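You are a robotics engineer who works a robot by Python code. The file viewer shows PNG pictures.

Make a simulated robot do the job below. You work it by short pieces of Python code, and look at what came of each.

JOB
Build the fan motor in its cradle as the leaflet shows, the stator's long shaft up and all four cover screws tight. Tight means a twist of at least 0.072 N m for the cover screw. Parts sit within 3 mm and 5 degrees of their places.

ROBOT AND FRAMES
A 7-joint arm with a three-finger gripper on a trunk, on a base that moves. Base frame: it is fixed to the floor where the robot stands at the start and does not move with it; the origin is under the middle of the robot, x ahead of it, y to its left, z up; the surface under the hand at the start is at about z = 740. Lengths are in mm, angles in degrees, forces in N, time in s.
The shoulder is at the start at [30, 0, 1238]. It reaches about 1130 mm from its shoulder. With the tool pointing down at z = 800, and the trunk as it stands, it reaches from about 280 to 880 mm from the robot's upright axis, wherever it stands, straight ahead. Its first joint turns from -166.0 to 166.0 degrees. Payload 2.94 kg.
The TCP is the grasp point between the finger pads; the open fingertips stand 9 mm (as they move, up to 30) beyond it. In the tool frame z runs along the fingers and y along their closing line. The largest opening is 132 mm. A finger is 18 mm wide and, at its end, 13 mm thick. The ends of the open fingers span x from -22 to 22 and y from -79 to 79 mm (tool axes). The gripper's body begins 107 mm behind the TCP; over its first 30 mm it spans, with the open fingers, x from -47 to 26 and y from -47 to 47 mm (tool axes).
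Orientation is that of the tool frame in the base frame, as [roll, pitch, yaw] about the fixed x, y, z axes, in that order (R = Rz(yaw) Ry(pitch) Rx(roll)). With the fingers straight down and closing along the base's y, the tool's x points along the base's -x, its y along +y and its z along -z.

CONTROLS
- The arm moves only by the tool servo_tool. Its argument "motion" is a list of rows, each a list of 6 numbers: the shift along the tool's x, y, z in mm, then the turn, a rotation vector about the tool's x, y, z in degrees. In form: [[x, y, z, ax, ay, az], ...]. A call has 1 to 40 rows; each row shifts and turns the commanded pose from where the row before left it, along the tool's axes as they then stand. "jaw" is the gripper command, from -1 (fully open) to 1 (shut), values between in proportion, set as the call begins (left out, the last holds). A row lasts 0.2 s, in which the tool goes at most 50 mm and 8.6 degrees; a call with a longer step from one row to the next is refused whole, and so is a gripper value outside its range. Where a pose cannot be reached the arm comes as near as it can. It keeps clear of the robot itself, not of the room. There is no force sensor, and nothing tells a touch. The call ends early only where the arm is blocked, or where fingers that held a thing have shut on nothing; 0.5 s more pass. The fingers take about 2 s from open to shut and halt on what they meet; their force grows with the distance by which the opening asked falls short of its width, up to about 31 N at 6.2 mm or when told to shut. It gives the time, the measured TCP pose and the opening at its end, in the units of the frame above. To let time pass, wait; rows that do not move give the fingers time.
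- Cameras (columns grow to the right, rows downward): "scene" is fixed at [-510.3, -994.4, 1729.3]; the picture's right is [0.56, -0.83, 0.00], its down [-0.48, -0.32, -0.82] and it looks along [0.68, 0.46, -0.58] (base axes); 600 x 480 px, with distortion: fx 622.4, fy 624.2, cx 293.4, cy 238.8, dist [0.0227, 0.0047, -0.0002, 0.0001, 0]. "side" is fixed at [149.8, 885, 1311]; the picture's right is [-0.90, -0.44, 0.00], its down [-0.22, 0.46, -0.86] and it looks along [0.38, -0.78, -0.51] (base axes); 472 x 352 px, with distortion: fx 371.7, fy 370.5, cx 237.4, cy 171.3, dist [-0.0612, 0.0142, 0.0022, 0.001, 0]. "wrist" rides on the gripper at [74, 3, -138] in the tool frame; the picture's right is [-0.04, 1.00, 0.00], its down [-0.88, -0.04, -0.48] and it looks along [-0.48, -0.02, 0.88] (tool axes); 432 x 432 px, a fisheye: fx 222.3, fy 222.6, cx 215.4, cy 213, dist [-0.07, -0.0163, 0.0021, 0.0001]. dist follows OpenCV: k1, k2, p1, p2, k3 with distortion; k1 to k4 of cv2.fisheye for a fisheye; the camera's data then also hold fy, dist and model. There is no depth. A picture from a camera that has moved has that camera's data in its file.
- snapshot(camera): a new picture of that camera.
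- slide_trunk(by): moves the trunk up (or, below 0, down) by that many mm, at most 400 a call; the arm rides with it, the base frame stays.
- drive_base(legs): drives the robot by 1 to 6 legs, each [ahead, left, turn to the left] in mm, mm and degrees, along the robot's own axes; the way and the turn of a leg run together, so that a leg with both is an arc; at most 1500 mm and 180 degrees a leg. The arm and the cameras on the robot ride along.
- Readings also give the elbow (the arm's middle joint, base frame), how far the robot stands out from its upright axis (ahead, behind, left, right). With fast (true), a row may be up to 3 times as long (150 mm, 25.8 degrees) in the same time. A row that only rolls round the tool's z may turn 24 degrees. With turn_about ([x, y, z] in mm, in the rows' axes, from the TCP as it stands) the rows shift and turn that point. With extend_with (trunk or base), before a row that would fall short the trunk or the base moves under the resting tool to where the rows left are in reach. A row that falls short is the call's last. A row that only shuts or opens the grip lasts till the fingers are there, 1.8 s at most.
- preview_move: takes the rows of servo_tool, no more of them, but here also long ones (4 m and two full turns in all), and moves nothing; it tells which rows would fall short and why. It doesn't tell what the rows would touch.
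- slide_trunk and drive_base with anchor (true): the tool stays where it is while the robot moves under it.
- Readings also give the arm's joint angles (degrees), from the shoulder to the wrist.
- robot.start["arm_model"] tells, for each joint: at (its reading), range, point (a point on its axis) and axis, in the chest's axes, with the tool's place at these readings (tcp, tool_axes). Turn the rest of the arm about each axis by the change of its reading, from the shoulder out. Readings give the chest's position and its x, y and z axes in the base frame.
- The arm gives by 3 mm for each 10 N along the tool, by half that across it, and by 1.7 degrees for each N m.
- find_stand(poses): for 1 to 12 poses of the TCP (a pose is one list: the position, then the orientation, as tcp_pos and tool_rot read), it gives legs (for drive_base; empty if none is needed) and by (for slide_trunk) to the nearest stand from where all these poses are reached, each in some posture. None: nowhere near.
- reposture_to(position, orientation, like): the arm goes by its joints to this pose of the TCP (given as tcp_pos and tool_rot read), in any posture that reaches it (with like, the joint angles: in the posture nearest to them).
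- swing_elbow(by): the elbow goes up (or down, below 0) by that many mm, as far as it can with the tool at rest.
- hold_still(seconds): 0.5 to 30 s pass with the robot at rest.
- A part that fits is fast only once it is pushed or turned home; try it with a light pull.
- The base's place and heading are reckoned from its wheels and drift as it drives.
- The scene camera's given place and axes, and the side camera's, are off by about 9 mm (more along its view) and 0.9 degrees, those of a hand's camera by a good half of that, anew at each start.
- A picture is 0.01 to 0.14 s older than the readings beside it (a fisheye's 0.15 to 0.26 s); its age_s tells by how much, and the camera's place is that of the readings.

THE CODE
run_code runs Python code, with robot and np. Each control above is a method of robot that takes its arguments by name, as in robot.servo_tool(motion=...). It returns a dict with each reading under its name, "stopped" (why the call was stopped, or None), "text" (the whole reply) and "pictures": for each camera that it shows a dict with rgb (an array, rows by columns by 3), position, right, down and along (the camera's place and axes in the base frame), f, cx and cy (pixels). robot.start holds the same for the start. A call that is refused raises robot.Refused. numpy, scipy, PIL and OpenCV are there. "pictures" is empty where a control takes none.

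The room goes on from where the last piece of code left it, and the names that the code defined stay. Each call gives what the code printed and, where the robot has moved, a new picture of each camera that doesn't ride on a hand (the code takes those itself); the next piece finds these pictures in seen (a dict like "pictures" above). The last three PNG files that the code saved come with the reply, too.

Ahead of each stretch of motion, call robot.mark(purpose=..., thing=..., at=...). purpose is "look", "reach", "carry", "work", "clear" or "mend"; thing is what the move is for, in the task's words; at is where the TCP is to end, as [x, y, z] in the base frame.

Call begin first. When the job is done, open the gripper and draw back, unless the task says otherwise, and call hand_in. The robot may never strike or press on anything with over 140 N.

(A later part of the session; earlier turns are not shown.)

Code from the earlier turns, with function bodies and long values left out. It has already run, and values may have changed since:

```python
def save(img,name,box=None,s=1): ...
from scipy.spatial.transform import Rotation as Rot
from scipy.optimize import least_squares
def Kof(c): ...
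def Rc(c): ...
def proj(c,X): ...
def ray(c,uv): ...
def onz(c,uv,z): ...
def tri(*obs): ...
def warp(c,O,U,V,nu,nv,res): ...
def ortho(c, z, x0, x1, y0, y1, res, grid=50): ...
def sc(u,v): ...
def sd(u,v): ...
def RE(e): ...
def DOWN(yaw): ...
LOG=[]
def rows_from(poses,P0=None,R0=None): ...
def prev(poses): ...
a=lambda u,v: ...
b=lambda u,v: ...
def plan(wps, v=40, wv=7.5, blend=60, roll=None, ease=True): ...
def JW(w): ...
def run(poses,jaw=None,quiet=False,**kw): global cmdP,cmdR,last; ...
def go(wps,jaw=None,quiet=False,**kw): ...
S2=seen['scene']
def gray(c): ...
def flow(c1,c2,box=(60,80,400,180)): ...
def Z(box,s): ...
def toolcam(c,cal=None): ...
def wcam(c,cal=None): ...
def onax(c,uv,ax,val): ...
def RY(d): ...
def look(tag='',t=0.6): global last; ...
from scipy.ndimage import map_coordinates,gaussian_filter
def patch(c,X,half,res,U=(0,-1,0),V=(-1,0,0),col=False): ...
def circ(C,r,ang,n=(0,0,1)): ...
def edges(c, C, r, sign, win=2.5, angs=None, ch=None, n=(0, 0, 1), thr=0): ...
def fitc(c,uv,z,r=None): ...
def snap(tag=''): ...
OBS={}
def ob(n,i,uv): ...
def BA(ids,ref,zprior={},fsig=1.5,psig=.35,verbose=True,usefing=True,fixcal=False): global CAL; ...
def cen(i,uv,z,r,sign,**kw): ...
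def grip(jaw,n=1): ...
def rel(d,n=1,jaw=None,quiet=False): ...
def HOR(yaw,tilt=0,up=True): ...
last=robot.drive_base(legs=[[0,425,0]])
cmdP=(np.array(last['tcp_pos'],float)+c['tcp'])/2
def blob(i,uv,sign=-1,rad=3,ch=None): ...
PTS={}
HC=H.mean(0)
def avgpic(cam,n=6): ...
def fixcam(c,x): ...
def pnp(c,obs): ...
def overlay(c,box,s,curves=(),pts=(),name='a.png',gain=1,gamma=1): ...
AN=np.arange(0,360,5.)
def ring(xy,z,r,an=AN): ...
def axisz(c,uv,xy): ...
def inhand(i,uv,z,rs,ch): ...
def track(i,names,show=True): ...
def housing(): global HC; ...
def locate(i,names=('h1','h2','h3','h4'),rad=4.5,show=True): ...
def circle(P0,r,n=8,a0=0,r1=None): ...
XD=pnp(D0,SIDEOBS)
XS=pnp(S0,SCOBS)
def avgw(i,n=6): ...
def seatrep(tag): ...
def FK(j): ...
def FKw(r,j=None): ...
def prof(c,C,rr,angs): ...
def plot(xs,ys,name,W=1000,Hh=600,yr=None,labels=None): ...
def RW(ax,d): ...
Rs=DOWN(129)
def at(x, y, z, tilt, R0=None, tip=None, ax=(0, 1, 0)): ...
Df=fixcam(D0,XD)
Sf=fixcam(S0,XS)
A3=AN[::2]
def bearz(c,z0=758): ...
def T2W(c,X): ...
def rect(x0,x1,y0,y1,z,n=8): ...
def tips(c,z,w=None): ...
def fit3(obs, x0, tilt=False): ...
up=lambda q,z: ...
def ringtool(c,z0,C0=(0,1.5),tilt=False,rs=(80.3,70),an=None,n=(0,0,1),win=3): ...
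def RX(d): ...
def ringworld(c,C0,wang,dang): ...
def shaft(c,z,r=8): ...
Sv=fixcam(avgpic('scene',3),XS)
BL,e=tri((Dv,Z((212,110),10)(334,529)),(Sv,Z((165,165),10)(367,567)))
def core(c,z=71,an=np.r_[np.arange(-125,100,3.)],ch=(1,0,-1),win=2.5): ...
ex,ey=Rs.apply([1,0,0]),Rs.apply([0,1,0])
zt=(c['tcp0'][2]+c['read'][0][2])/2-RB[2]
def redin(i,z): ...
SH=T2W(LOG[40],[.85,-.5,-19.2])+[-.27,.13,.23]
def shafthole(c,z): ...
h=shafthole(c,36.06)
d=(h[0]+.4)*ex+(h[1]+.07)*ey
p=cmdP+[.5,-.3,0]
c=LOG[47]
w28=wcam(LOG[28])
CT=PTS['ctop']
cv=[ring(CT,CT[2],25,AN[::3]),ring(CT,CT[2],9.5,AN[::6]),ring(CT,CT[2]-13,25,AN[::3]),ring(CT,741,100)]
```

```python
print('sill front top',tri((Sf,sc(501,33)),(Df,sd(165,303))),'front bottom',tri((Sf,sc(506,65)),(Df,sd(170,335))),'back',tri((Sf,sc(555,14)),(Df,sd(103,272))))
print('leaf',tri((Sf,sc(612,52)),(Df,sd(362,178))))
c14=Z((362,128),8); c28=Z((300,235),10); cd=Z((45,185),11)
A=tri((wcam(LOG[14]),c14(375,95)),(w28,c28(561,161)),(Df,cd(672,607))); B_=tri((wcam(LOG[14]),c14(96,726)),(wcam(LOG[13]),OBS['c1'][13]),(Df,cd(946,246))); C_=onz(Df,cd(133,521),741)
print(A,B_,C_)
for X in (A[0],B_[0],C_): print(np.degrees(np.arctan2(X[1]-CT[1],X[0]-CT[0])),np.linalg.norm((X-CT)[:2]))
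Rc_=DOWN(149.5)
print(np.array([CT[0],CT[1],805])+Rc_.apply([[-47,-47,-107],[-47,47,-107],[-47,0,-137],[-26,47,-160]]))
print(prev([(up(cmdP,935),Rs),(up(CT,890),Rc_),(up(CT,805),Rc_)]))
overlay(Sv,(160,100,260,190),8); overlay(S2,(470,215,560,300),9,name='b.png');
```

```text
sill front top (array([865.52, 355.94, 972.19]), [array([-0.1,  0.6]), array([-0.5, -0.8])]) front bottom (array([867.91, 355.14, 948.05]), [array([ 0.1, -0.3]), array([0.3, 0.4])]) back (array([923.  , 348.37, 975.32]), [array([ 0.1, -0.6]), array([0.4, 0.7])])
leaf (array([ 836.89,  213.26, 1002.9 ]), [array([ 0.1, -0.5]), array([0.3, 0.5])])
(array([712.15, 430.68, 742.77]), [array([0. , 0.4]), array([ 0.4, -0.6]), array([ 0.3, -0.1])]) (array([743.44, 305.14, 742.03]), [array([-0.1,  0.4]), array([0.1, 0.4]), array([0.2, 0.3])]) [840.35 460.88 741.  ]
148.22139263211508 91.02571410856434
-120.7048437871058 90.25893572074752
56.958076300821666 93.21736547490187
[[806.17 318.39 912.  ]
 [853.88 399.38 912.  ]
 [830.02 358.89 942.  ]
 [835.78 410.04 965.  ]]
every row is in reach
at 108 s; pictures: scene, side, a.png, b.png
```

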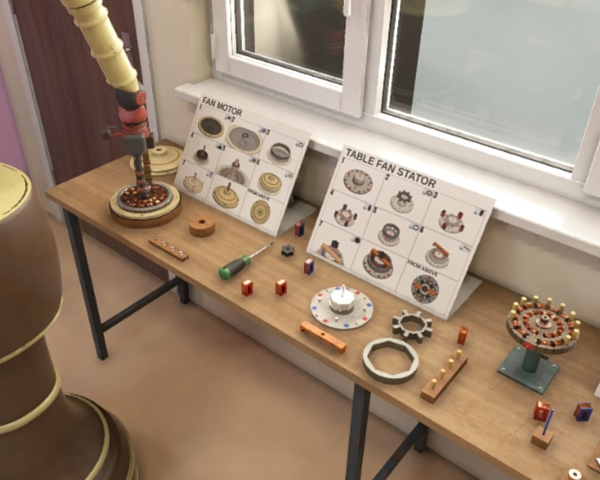

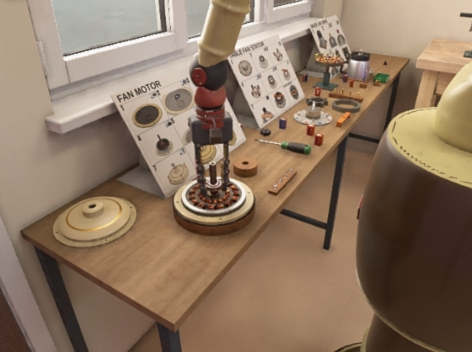

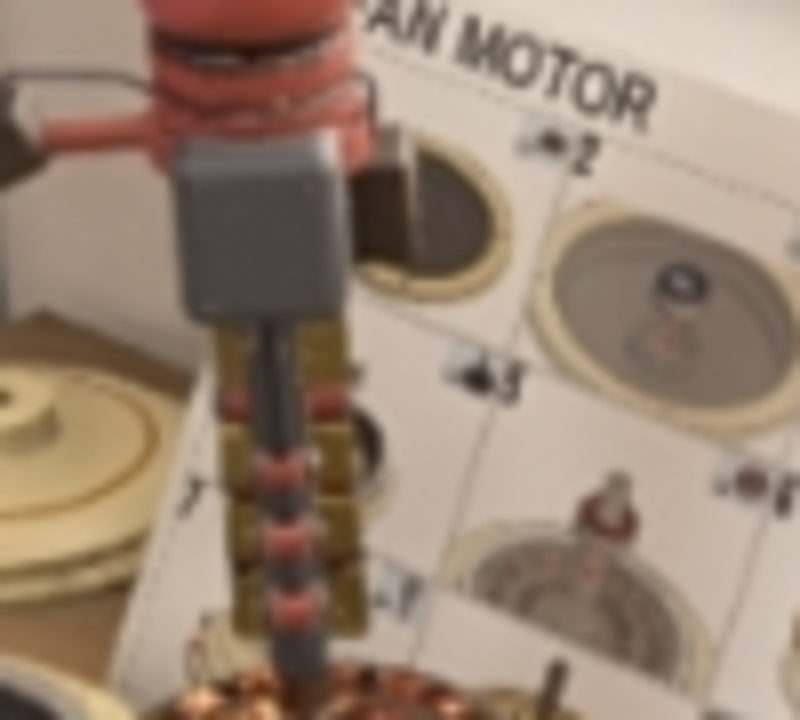

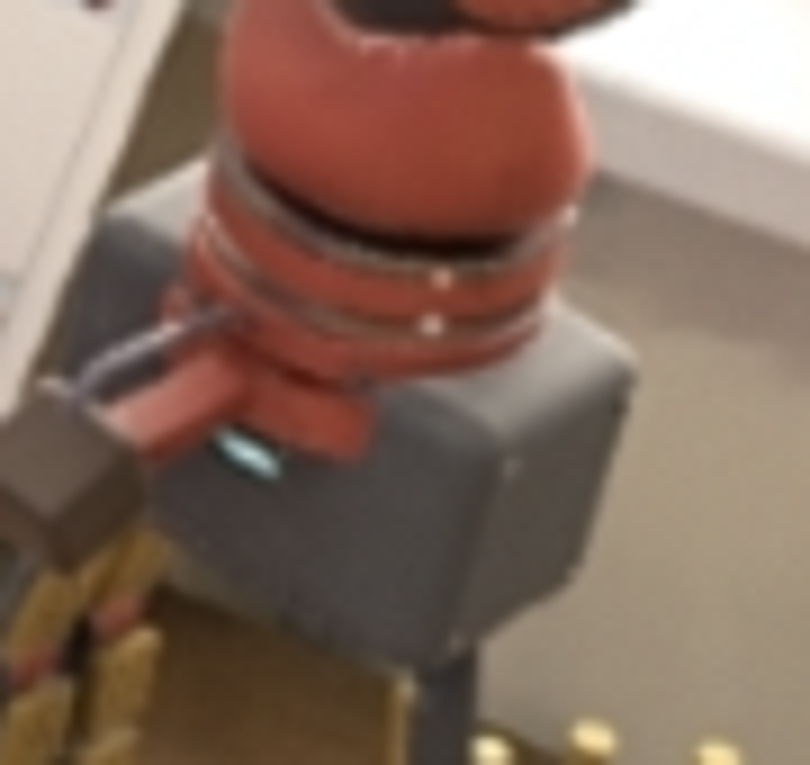

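```python
robot.mark(purpose='clear',thing='red bearing',at=[HC[0],HC[1],828])
p=cmdP.copy(); run([(up(p,824),Rs),(up(p,826.5),Rs),(up(p,826.5),Rs),(up(p,826.5),Rs)],jaw=JW(68))
c=snap('red released'); locate(c['id'],('h2',),rad=4.5); print(inhand(c['id'],Z((130,105),6)(508,595),10.5,[(17,-1),(11.7,1)],(1,-1,0)).ravel())
Rc_=DOWN(148.2); off=np.array([-2.,1.5,1]); tgt=up(CT,830)
robot.mark(purpose='reach',thing='top cover',at=list(tgt))
go([(up(p,945),DOWN(130)),(up(tgt-off,885),DOWN(147.5)),(tgt-off,Rc_)],v=[35,45,22],blend=[35,40])
c=look('over cover',.8); avgw(c['id'],3); c['tcp']=(c['tcp0']+c['read'][0])/2
overlay(wcam(c),(0,0,432,432),2.5,[ring(CT,CT[2],25,AN[::3]),ring(CT,741,100)],[A[0],B_[0],C_]+[PTS[n] for n in ('h1','h2','h3','h4')]);
Dv=fixcam(avgpic('side',3),XD); overlay(Dv,(165,150,265,245),10,[ring(HC,816.7,20,AN[::3]),ring(HC,875.4,8,AN[::6])],name='b.png');
```

```text
t 109.1 n 4 tcp [547.0, 212.2, 827.6] [-179.9, -0.1, 129.0] err [-2.64  1.25  1.1 ] [0.01 0.14 0.  ] w 67.6 j [0.4, 27.4, 43.4, 88.5, 0.3, 20.6, 50.0]  
snap 48 red released [548.08 213.49 826.99] [-179.94   -0.32  128.84] read ([547.0, 212.2, 827.6], [-179.9, -0.1, 129.0]) w 67.6
loc 48 [547.8  212.29 827.24] corr [ 0.26 -0.56 -0.05 -0.01 -0.    0.  ] -cmd [-1.83  1.34  0.74] res [-0.    0.03]
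[-0.87  0.24 17.08 -0.98  0.41 11.87]
t 112.4 n 14 tcp [791.8, 383.7, 830.7] [-179.9, 0.0, 148.5] err [0.27 2.46 1.7 ] [-0.09  0.05  0.3 ] w 67.6 j [-12.6, 61.6, 20.5, 47.1, -0.1, 50.4, 43.9]  
snap 49 over cover [790.04 383.91 828.86] [179.98   0.04 148.36] read ([791.8, 383.7, 830.2], [-179.9, 0.0, 148.5]) w 67.6
at 113 s; pictures: scene, side, a.png, b.png
```

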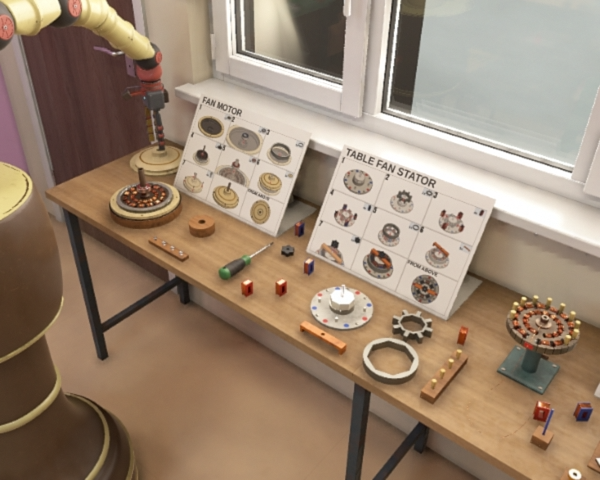

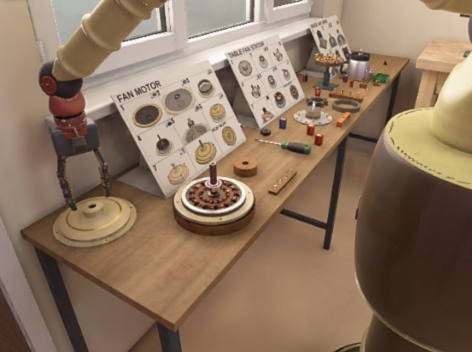

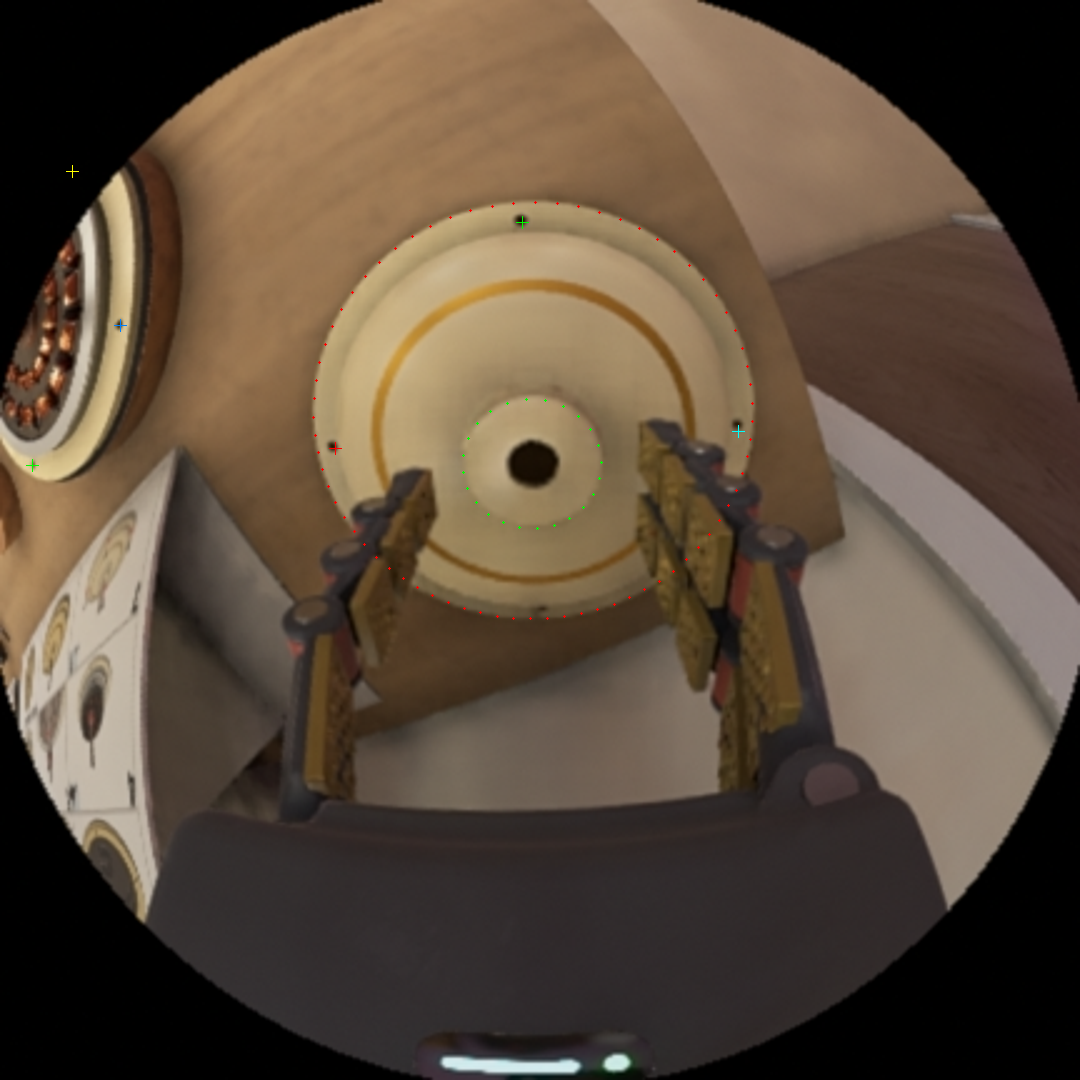

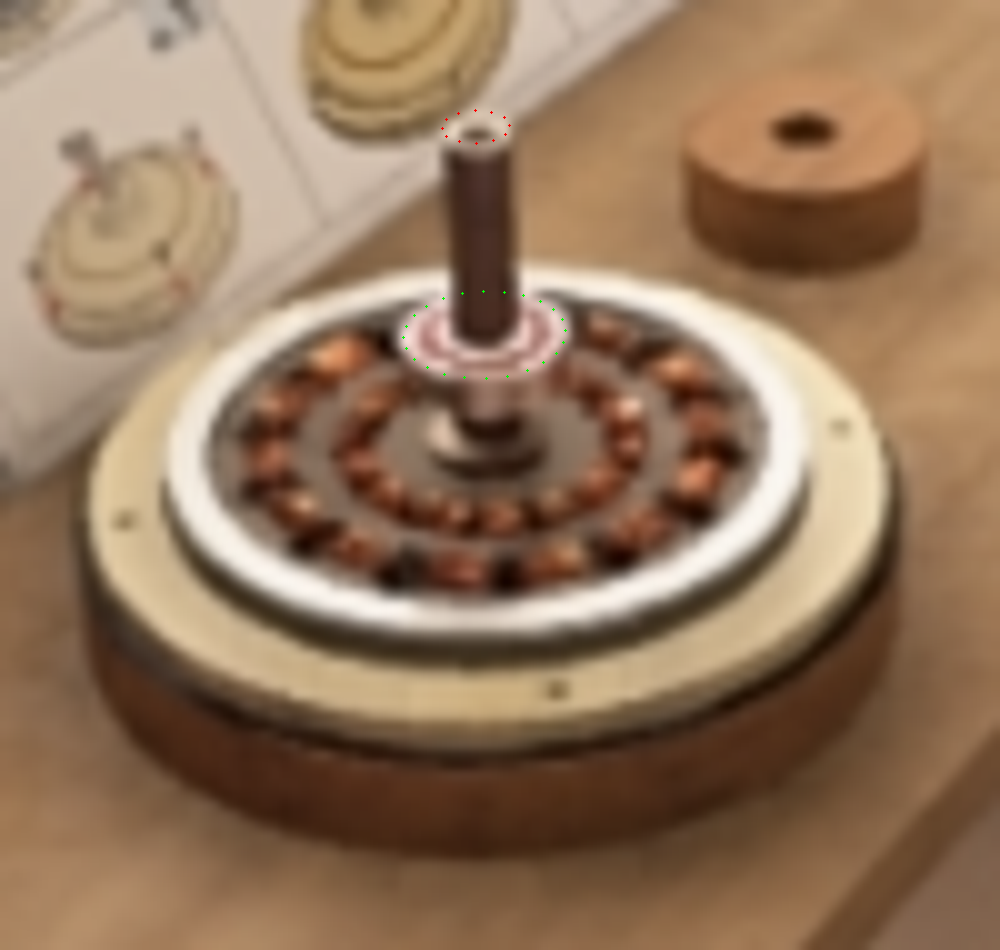

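```python
def findblob(i,u,rad=4,srch=3):
    g0=np.asarray(LOG[i]['rgb'],float).mean(2); g=gaussian_filter(g0,1)-gaussian_filter(g0,3)
    u0,v0=np.round(u).astype(int); sub=g[v0-srch:v0+srch+1,u0-srch:u0+srch+1]; k=np.unravel_index(sub.argmin(),sub.shape)
    q=blob(i,np.array([u0-srch+k[1],v0-srch+k[0]],float),rad=rad); return blob(i,q,rad=rad)
HH=42.
def coverpose(c,x0,use=(0,1,2,3),hub=True,freeH=False,level=False):
    global HH
    T=toolcam(c)
    def model(x,H):
        X=np.array([[91.3,0,0],[0,91.3,0],[-91.3,0,0],[0,-91.3,0],[0,0,-H]]); return x[:3]+Rot.from_rotvec(x[3:6],degrees=True).apply(X)
    x0=np.array(x0,float); M=model(x0,HH); U=[findblob(c['id'],proj(T,M[k]),rad=4.5 if k==0 else 3.5) for k in use]; idx=list(use)
    if hub:
        C=M[4]
        for k in range(3):
            p,e=fitc(T,edges(T,C,9.2,1,win=2.5),C[2]); C=np.array([p[0],p[1],C[2]])
        U.append(proj(T,C)); idx.append(4); print('hole r',p[2])
    U=np.array(U); W=np.array([.3 if k==2 else 1 for k in idx])[:,None]
    s=least_squares(lambda x:np.r_[((proj(T,model(x,x[6])[idx])-U)*W).ravel()/.12,(x[6]-HH)/(3 if freeH else .01),x[3:5]/(.2 if level else 2)],np.r_[x0,HH])
    if freeH: HH=s.x[6]
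    print('cover in tool',s.x,'res',np.round(s.fun[:-3]*.12,2),'hub',model(s.x,HH)[4]); return s.x[:6]
x=coverpose(c,np.r_[c['rot'].inv().apply(up(CT,741.5)-c['tcp']),0,0,0],freeH=True,level=True)
ztop=c['tcp'][2]-(x[2]-HH); print(ztop)
d=c['rot'].apply([x[0],x[1],0]); d[2]=ztop-12.5+33.8-c['tcp'][2]; p=cmdP+d
robot.mark(purpose='reach',thing='top cover',at=list(c['tcp']+d))
run([(p+[0,0,z],Rc_) for z in (17,6,0)]); grip(1)
robot.mark(purpose='carry',thing='top cover',at=list(c['tcp']+d+[0,0,30]))
if last['gripper_width']>45:
    run([(cmdP+[0,0,z],Rc_) for z in (4,14,30)])
c=look('cover lifted',.6); avgw(c['id'],3)
x=coverpose(c,[0,0,21.3+HH,0,0,x[5]],use=(0,1,3))
save(c['rgb'],'a.png',None,2.5)
```

```text
blob far [216. 243.] [239.74 239.44  69.21  26.52   1.79]
blob far [216. 243.] [239.74 239.44  69.21  26.52   1.79]
hole r 9.04239570954354
cover in tool [ 1.36 -1.3  86.77  0.17 -0.26 -0.44 41.16] res [-0.04 -0.23 -0.11  0.21  0.29 -0.28  0.1   0.08 -0.02  0.  ] hub [ 1.55 -1.18 45.61]
783.9198377499148
t 114.2 n 3 tcp [787.9, 382.6, 804.7] [-179.8, -0.1, 148.5] err [-1.78  1.75  0.01] [-0.12  0.19  0.3 ] w 67.6 j [-12.5, 63.7, 20.7, 46.1, -0.1, 49.1, 43.8]  
t 115.7 n 1 tcp [788.1, 383.0, 804.6] [180.0, 0.1, 148.5] err [-1.58  2.15 -0.09] [-0.05 -0.09  0.3 ] w 50.2 j [-12.5, 63.6, 20.8, 46.2, -0.1, 48.8, 43.8]  
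t 117.4 n 3 tcp [787.5, 382.2, 835.3] [180.0, 0.0, 148.5] err [-2.18  1.35  0.61] [0.  0.  0.3] w 50.2 j [-12.6, 60.1, 21.1, 48.4, -0.1, 49.9, 43.9]  
snap 50 cover lifted [788.74 381.93 836.2 ] [179.98   0.15 148.33] read ([787.6, 382.5, 835.7], [180.0, 0.1, 148.5]) w 50.2
blob far [208.  87.] [     183.68       33.66      102.12 12662482.4       -11.05]
blob far [208.  87.] [     183.68       33.66      102.12 12662482.4       -11.05]
hole r 8.951809722207358
cover in tool [ 0.1  -0.34 62.46  0.23 -0.58 -0.52 41.16] res [ 0.1  -0.18 -0.11  0.04  0.11  0.16 -0.08 -0.02] hub [ 0.52 -0.18 21.3 ]
at 118 s; pictures: scene, side, a.png
```

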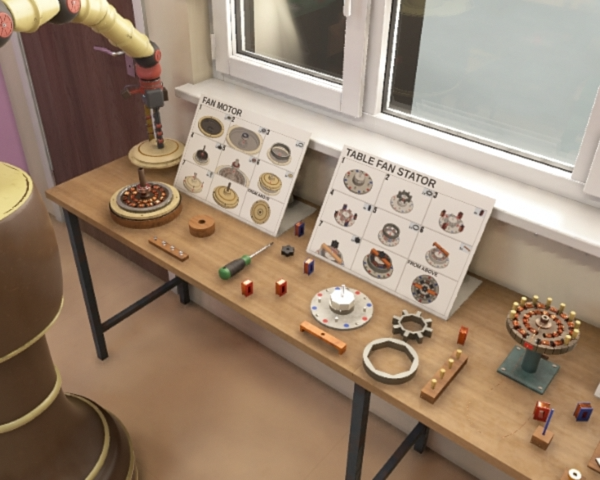

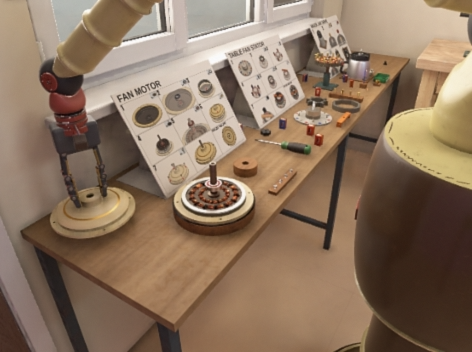

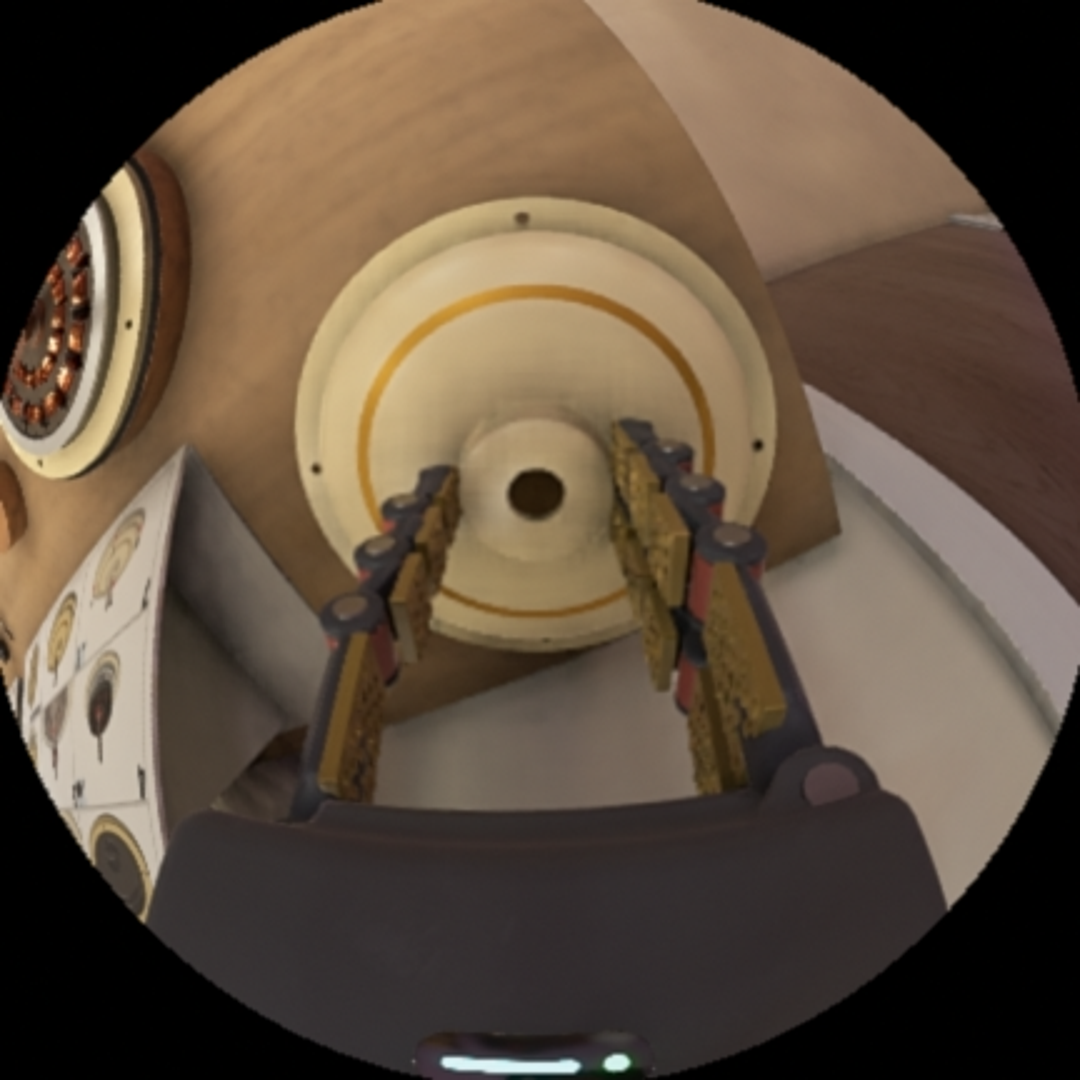

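```python
c48=LOG[48]; s_=shaft(c48,c48['tcp'][2]-875.3); print(s_); SH=T2W(c48,[s_[3],s_[4],c48['tcp'][2]-875.3]); print(SH)
Rk=DOWN(128.3); off=np.array([-.6,1.4,.4]); tgt=up(SH,908)-Rk.apply([.5,-.2,0])
robot.mark(purpose='carry',thing='top cover',at=list(tgt))
go([([665,365,970],DOWN(142)),(up(tgt-off,968),Rk),(tgt-off,Rk)],v=[35,38,16],blend=[60,18])
c=look('cover over shaft',.8); avgw(c['id'],3); c['tcp']=(c['tcp0']+c['read'][0])/2
x=coverpose(c,x,use=(0,1,3))
overlay(wcam(c),(0,0,432,432),2.5,[ring(SH,SH[2],7.85,AN[::6])],[PTS[n] for n in ('s1','s2','s3','s4')]+[BL]);
overlay(wcam(LOG[45]),(0,0,432,432),2.5,[],[PTS[n] for n in ('s1','s2','s3','s4')]+[BL],name='b.png');
```

```text
[-0.69  0.58  8.96  0.92  0.45  4.56]
[547.78 213.12 875.3 ]
t 122.2 n 15 tcp [549.8, 213.5, 908.3] [-179.8, 0.0, 128.4] err [0.95 2.05 0.7 ] [-0.12  0.16  0.1 ] w 50.2 j [0.3, 18.6, 41.0, 93.0, -0.1, 27.3, 51.0]  
snap 51 cover over shaft [548.01 212.36 907.74] [-179.91   -0.05  128.35] read ([549.5, 213.5, 908.4], [-179.8, 0.0, 128.4]) w 50.2
blob far [208.  85.] [208.25  86.79 168.74 -74.68  -2.52]
blob far [208.  85.] [208.25  86.79 168.74 -74.68  -2.52]
hole r 9.088350796991852
cover in tool [ 1.05 -0.27 61.2   0.35  0.39 -0.42 41.16] res [ 0.23  0.59  0.33 -0.49 -0.37 -0.21 -0.16  0.12] hub [ 0.77 -0.02 20.04]
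at 123 s; pictures: scene, side, a.png, b.png
```

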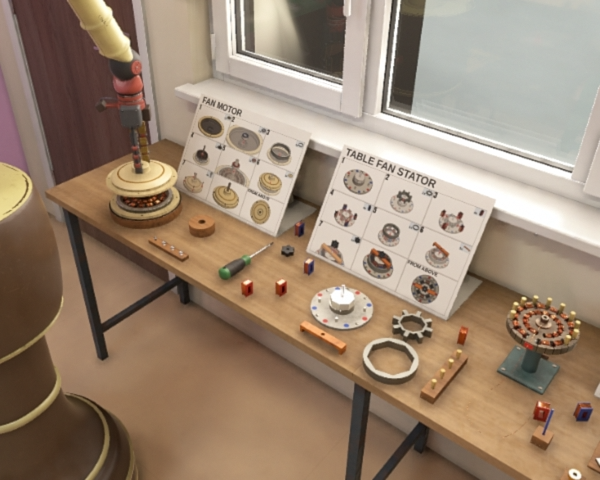

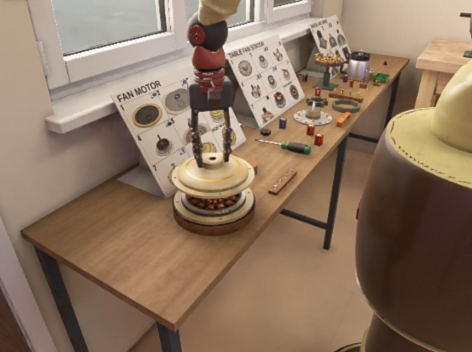

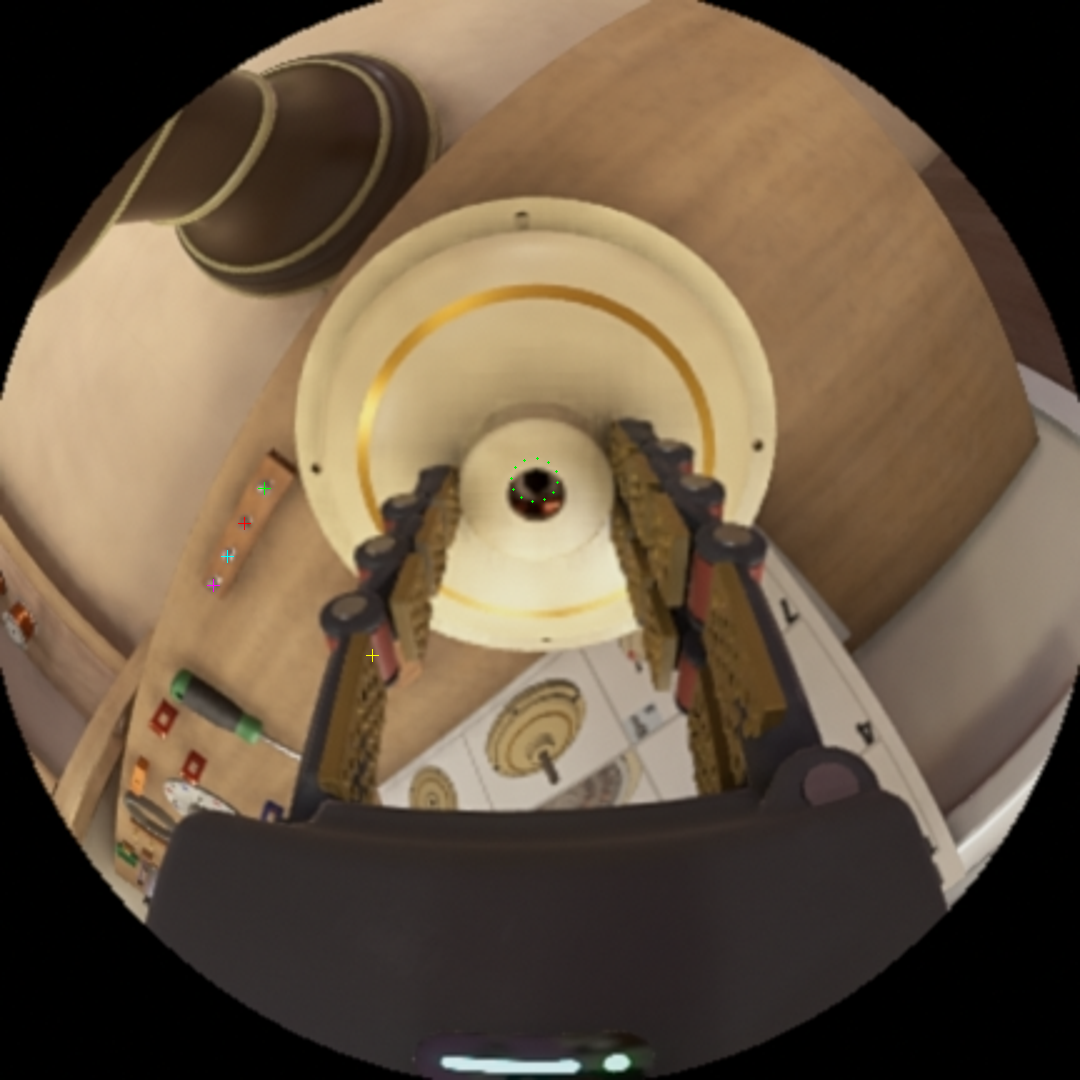

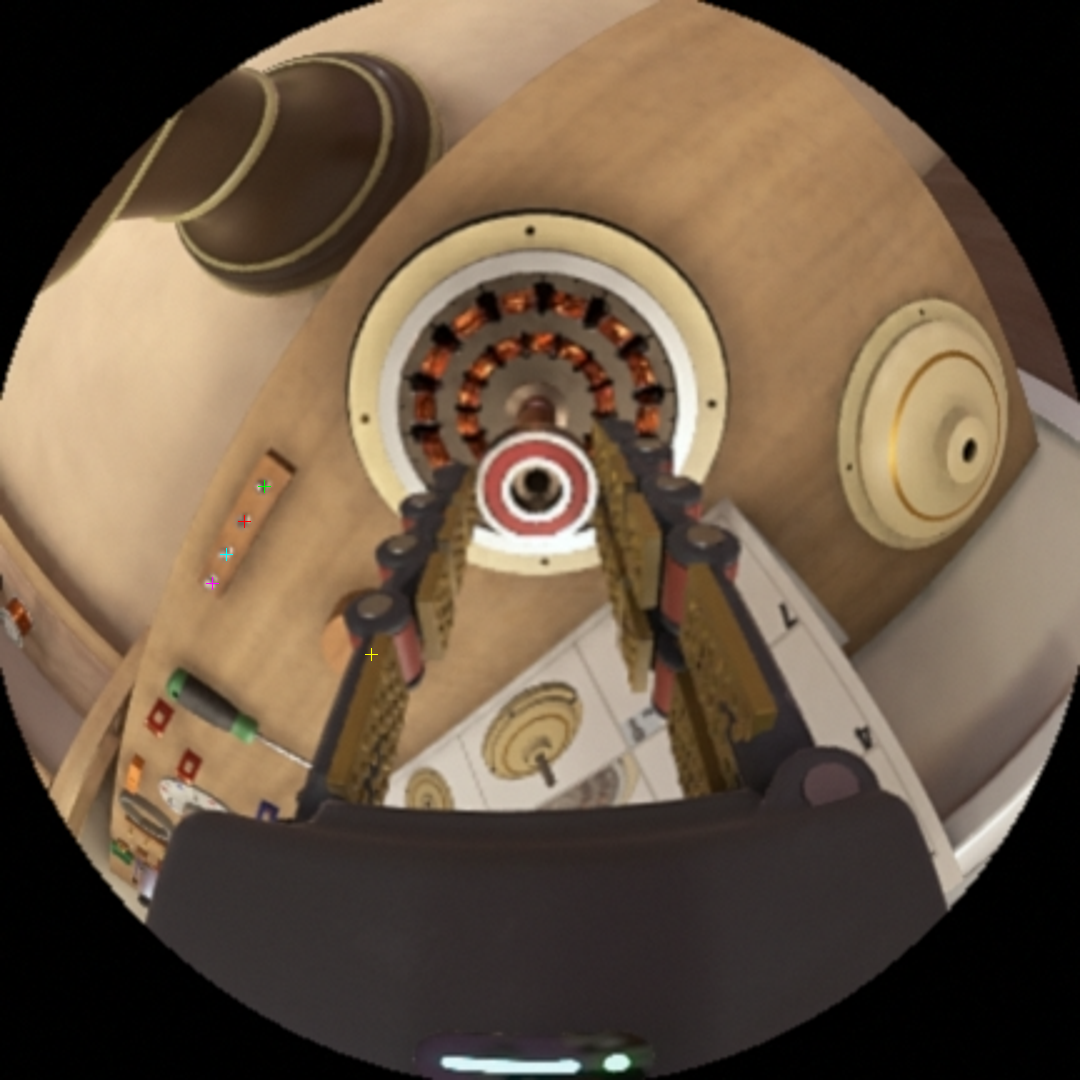

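```python
XC=np.array([.1,-.34,62.46,.23,-.58,-.5])
h=shafthole(c,c['tcp'][2]-875.3); print(h,c['rot'].inv().apply(SH-c['tcp']))
overlay(toolcam(c),(195,175,235,215),20,[ring(h,h[2],4.55,AN[::4]),ring([.5,-.15],21.3,9,AN[::3])])
d=c['rot'].apply([h[0]-.45,h[1]+.2,0]); d[2]=0; print(d)
p=cmdP+d
robot.mark(purpose='carry',thing='top cover',at=[HC[0],HC[1],841])
if np.linalg.norm(d)<2:
    run([(p+[0,0,-z],Rk) for z in (3,7,10.5,14)])
    c=look('cover on tip',.5); c['tcp']=(c['tcp0']+c['read'][0])/2; print(c['tcp']-cmdP, shafthole(c,c['tcp'][2]-875.3))
    overlay(toolcam(c),(195,175,235,215),20,[ring([.5,-.15],21.3,9,AN[::3])],name='b.png')
```

```text
[ 0.79  0.04 32.77] [ 0.72 -0.59 32.77]
[-0.02  0.42  0.  ]
t 124.4 n 4 tcp [547.8, 213.6, 893.2] [-179.8, 0.0, 128.4] err [-1.02  1.73 -0.4 ] [-0.12  0.16  0.1 ] w 50.2 j [0.2, 20.0, 41.6, 92.2, -0.1, 26.0, 51.1]  
snap 52 cover on tip [547.93 213.6  893.34] [-179.92   -0.05  128.24] read ([547.8, 213.6, 893.2], [-179.8, 0.0, 128.4]) w 50.2
[-0.96  1.74 -0.33] [ 0.67 -0.73 17.97]
at 125 s; pictures: scene, side, a.png, b.png
```

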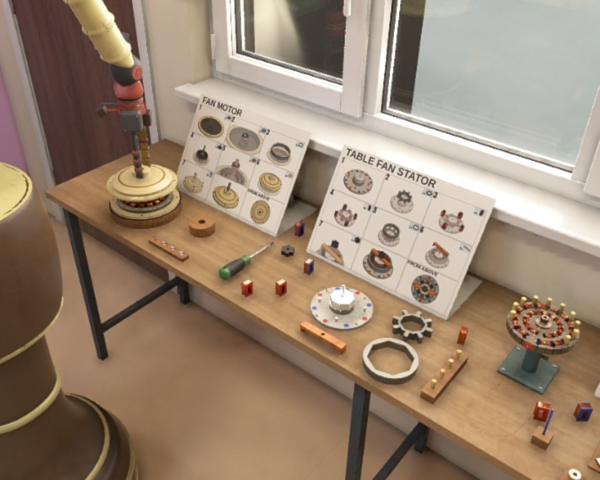

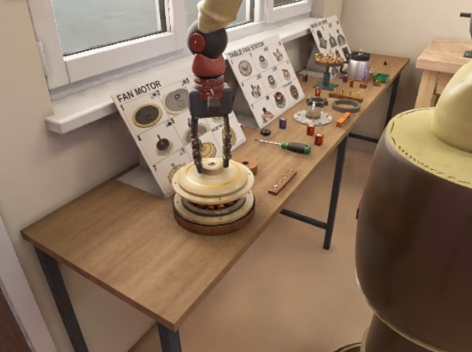

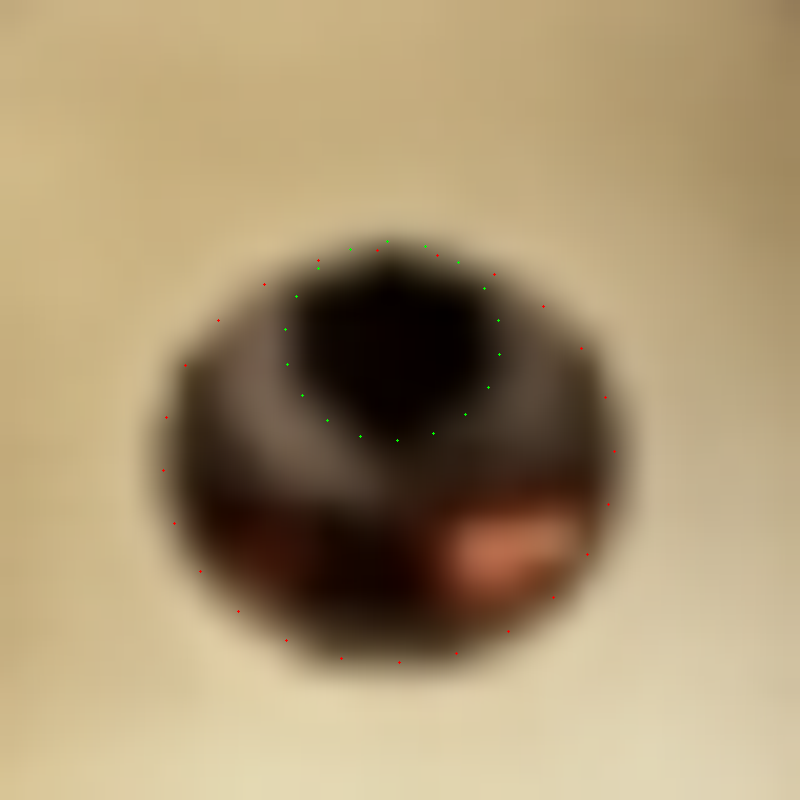

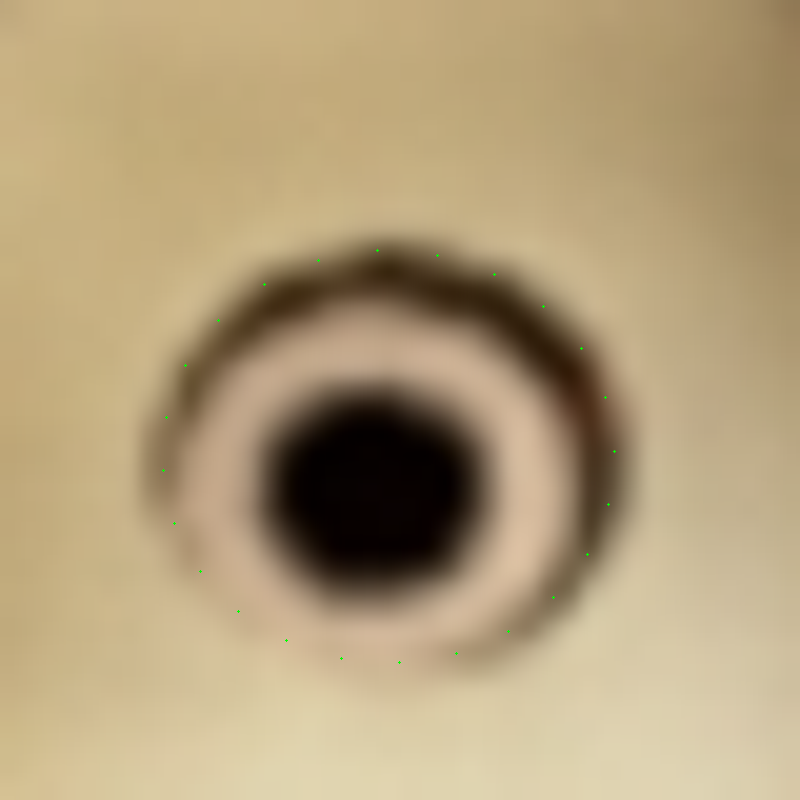

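```python
p=np.array([549.7,210.5,0])
run([(up(cmdP*.6+p*.4,887),Rk),(up(p,875),Rk)]+[(up(p,z),Rk) for z in (865,858,854,850,846,842,838.5)])
c=look('cover down',.5); avgw(c['id'],3); c['tcp']=(c['tcp0']+c['read'][0])/2; print(c['tcp']-cmdP); print(last['chest position'],last['chest axes'][0])
x=coverpose(c,XC,use=(0,1,3),hub=False)
overlay(wcam(c),(105,65,325,285),5,[],[PTS[n] for n in ('h1','h2','h3')]);
Dv=fixcam(avgpic('side',3),XD); overlay(Dv,(165,150,265,245),10,[ring(HC,775.1,100,A3),ring(HC,778.6,100,A3)],name='b.png');
```

```text
t 126.8 n 9 tcp [549.2, 212.1, 844.3] [-179.9, 0.0, 128.4] err [-0.5  1.6  5.8] [-0.06  0.08  0.1 ] w 50.2 j [0.3, 25.6, 43.3, 88.9, 0.0, 22.0, 50.9]  
snap 53 cover down [550.24 212.32 842.77] [179.98  -0.1  128.35] read ([549.2, 212.2, 844.3], [-179.9, 0.0, 128.4]) w 50.2
[0.02 1.76 5.03]
[5.2, 219.1, 1235.3] [1.0, -0.0066, -0.0039]
cover in tool [ 0.23 -0.34 62.32  0.01 -3.17 -0.39 41.16] res [-0.   -0.05 -0.03  0.02  0.03  0.02] hub [ 2.51 -0.34 21.22]
at 127 s; pictures: scene, side, a.png, b.png
```

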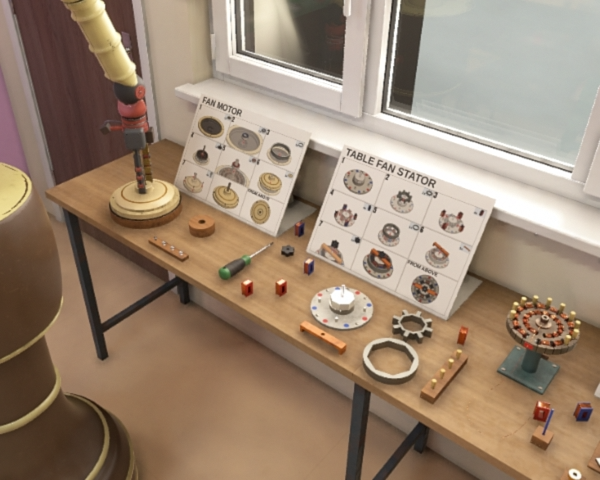

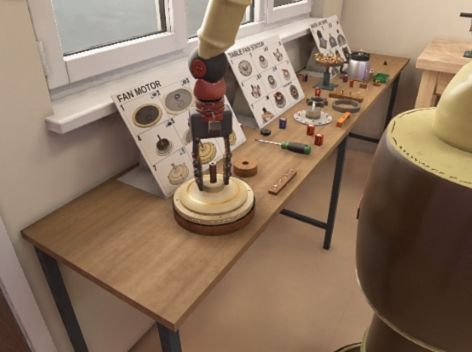

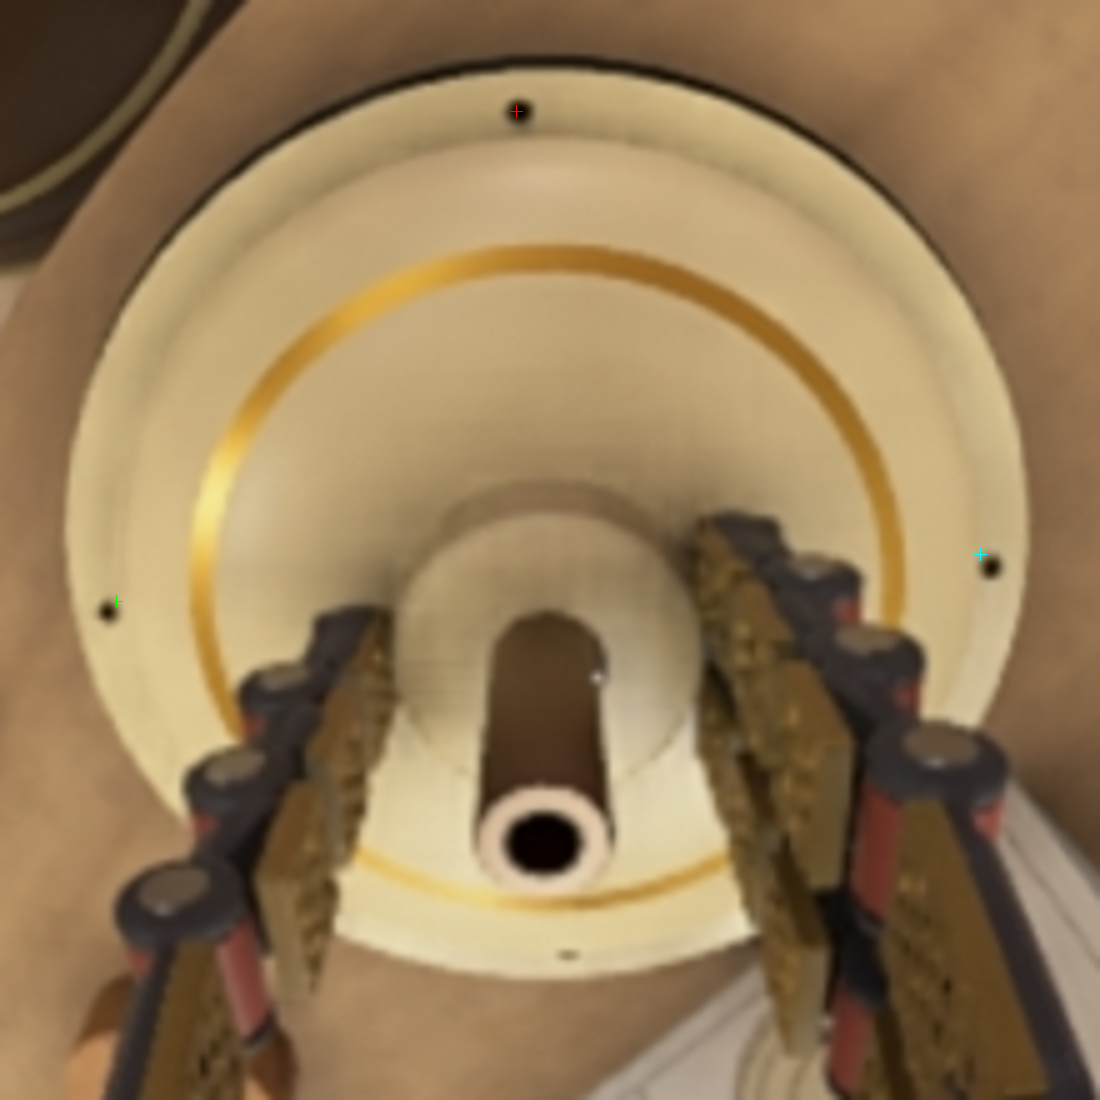

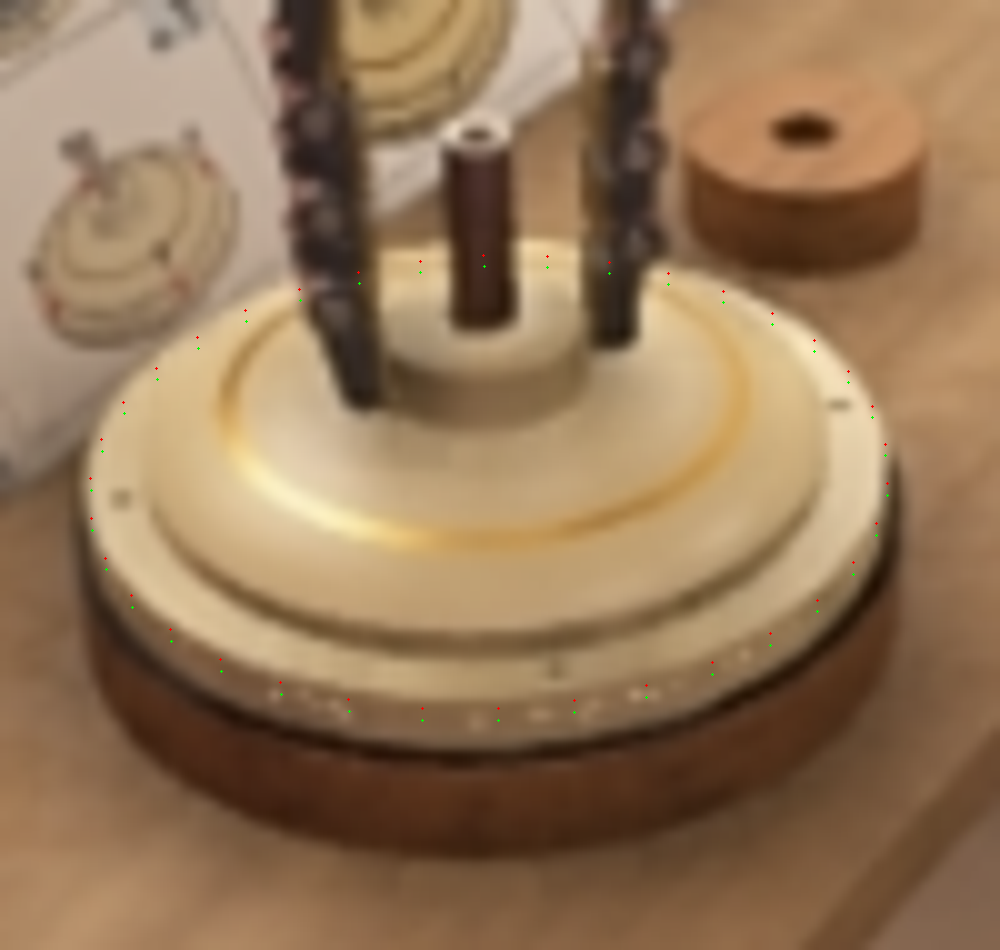

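```python
def sideholes(n=4):
    Dv=fixcam(avgpic('side',n),XD); Sv=fixcam(avgpic('scene',n),XS); o=[]
    for cam,cam0,nm in ((Dv,Df,'h1'),(Dv,Df,'h2'),(Dv,Df,'h3'),(Sv,Sf,'h1'),(Sv,Sf,'h4')):
        u0=blob(cam0,proj(cam0,PTS[nm]),rad=2.5); u1=blob(cam,u0+proj(cam,PTS[nm]+[0,0,5.5])-proj(cam,PTS[nm]),rad=2.5)
        dz=proj(cam,PTS[nm]+[0,0,1])-proj(cam,PTS[nm]); o.append(((u1-u0)@dz/(dz@dz),np.cross(np.r_[dz/np.linalg.norm(dz),0],np.r_[u1-u0,0])[2]))
    print('hole rise mm, sideways px',np.round(o,2).tolist()); return Dv,Sv
sideholes()
p=cmdP.copy()
robot.mark(purpose='work',thing='top cover',at=[HC[0],HC[1],840])
run([(up(p,z),Rk) for z in (835,831,827,824)])
c=look('cover pressed',.5); avgw(c['id'],3); c['tcp']=(c['tcp0']+c['read'][0])/2; print(c['tcp'],c['tcp']-cmdP); print(last['chest position'],last['chest axes'][0])
x=coverpose(c,XC,use=(0,1,3),hub=False,level=True)
Dv,Sv=sideholes()
overlay(Dv,(165,150,265,245),10,[],name='b.png'); overlay(Sv,(100,160,190,235),11,[],name='a.png');
```

```text
blob far [248.57 190.5 ] [247.26 189.07 200.2  -58.74   0.02]
blob far [141.35 214.71] [143.11 214.47 192.12  18.4    0.6 ]
blob far [176.15 195.12] [176.58 192.81 167.27  16.66  -0.33]
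hole rise mm, sideways px [[5.51, -0.0], [9.51, -0.24], [6.77, -0.1], [5.56, -0.53], [5.51, -0.0]]
t 128.3 n 4 tcp [550.2, 212.2, 836.4] [-179.9, -0.1, 128.4] err [ 0.5  1.7 12.4] [0.02 0.14 0.1 ] w 50.2 j [0.4, 26.9, 43.2, 87.8, 0.2, 22.1, 50.6]  
snap 54 cover pressed [550.99 212.2  837.61] [-179.99   -0.22  128.34] read ([550.3, 212.2, 836.4], [-179.9, -0.1, 128.4]) w 50.2
[550.64 212.2  837.01] [ 0.94  1.7  13.01]
[2.8, 220.0, 1237.9] [1.0, -0.0066, -0.001]
cover in tool [ 0.16 -0.24 56.72  0.   -0.12 -0.44 41.16] res [-0.01 -0.28 -0.17  0.14  0.18  0.13] hub [ 0.25 -0.24 15.56]
blob far [248.57 190.5 ] [246.57 190.36 200.24 -77.14  -0.45]
blob far [220.23 216.76] [219.83 215.21 134.47 -29.42  -0.95]
blob far [141.35 214.71] [143.11 214.47 192.12  18.4    0.6 ]
blob far [176.15 195.12] [176.8  190.81 167.19  58.68  -0.02]
hole rise mm, sideways px [[5.51, -0.0], [5.52, 0.0], [6.63, -0.38], [3.49, 0.08], [5.51, -0.0]]
at 129 s; pictures: scene, side, b.png, a.png
```

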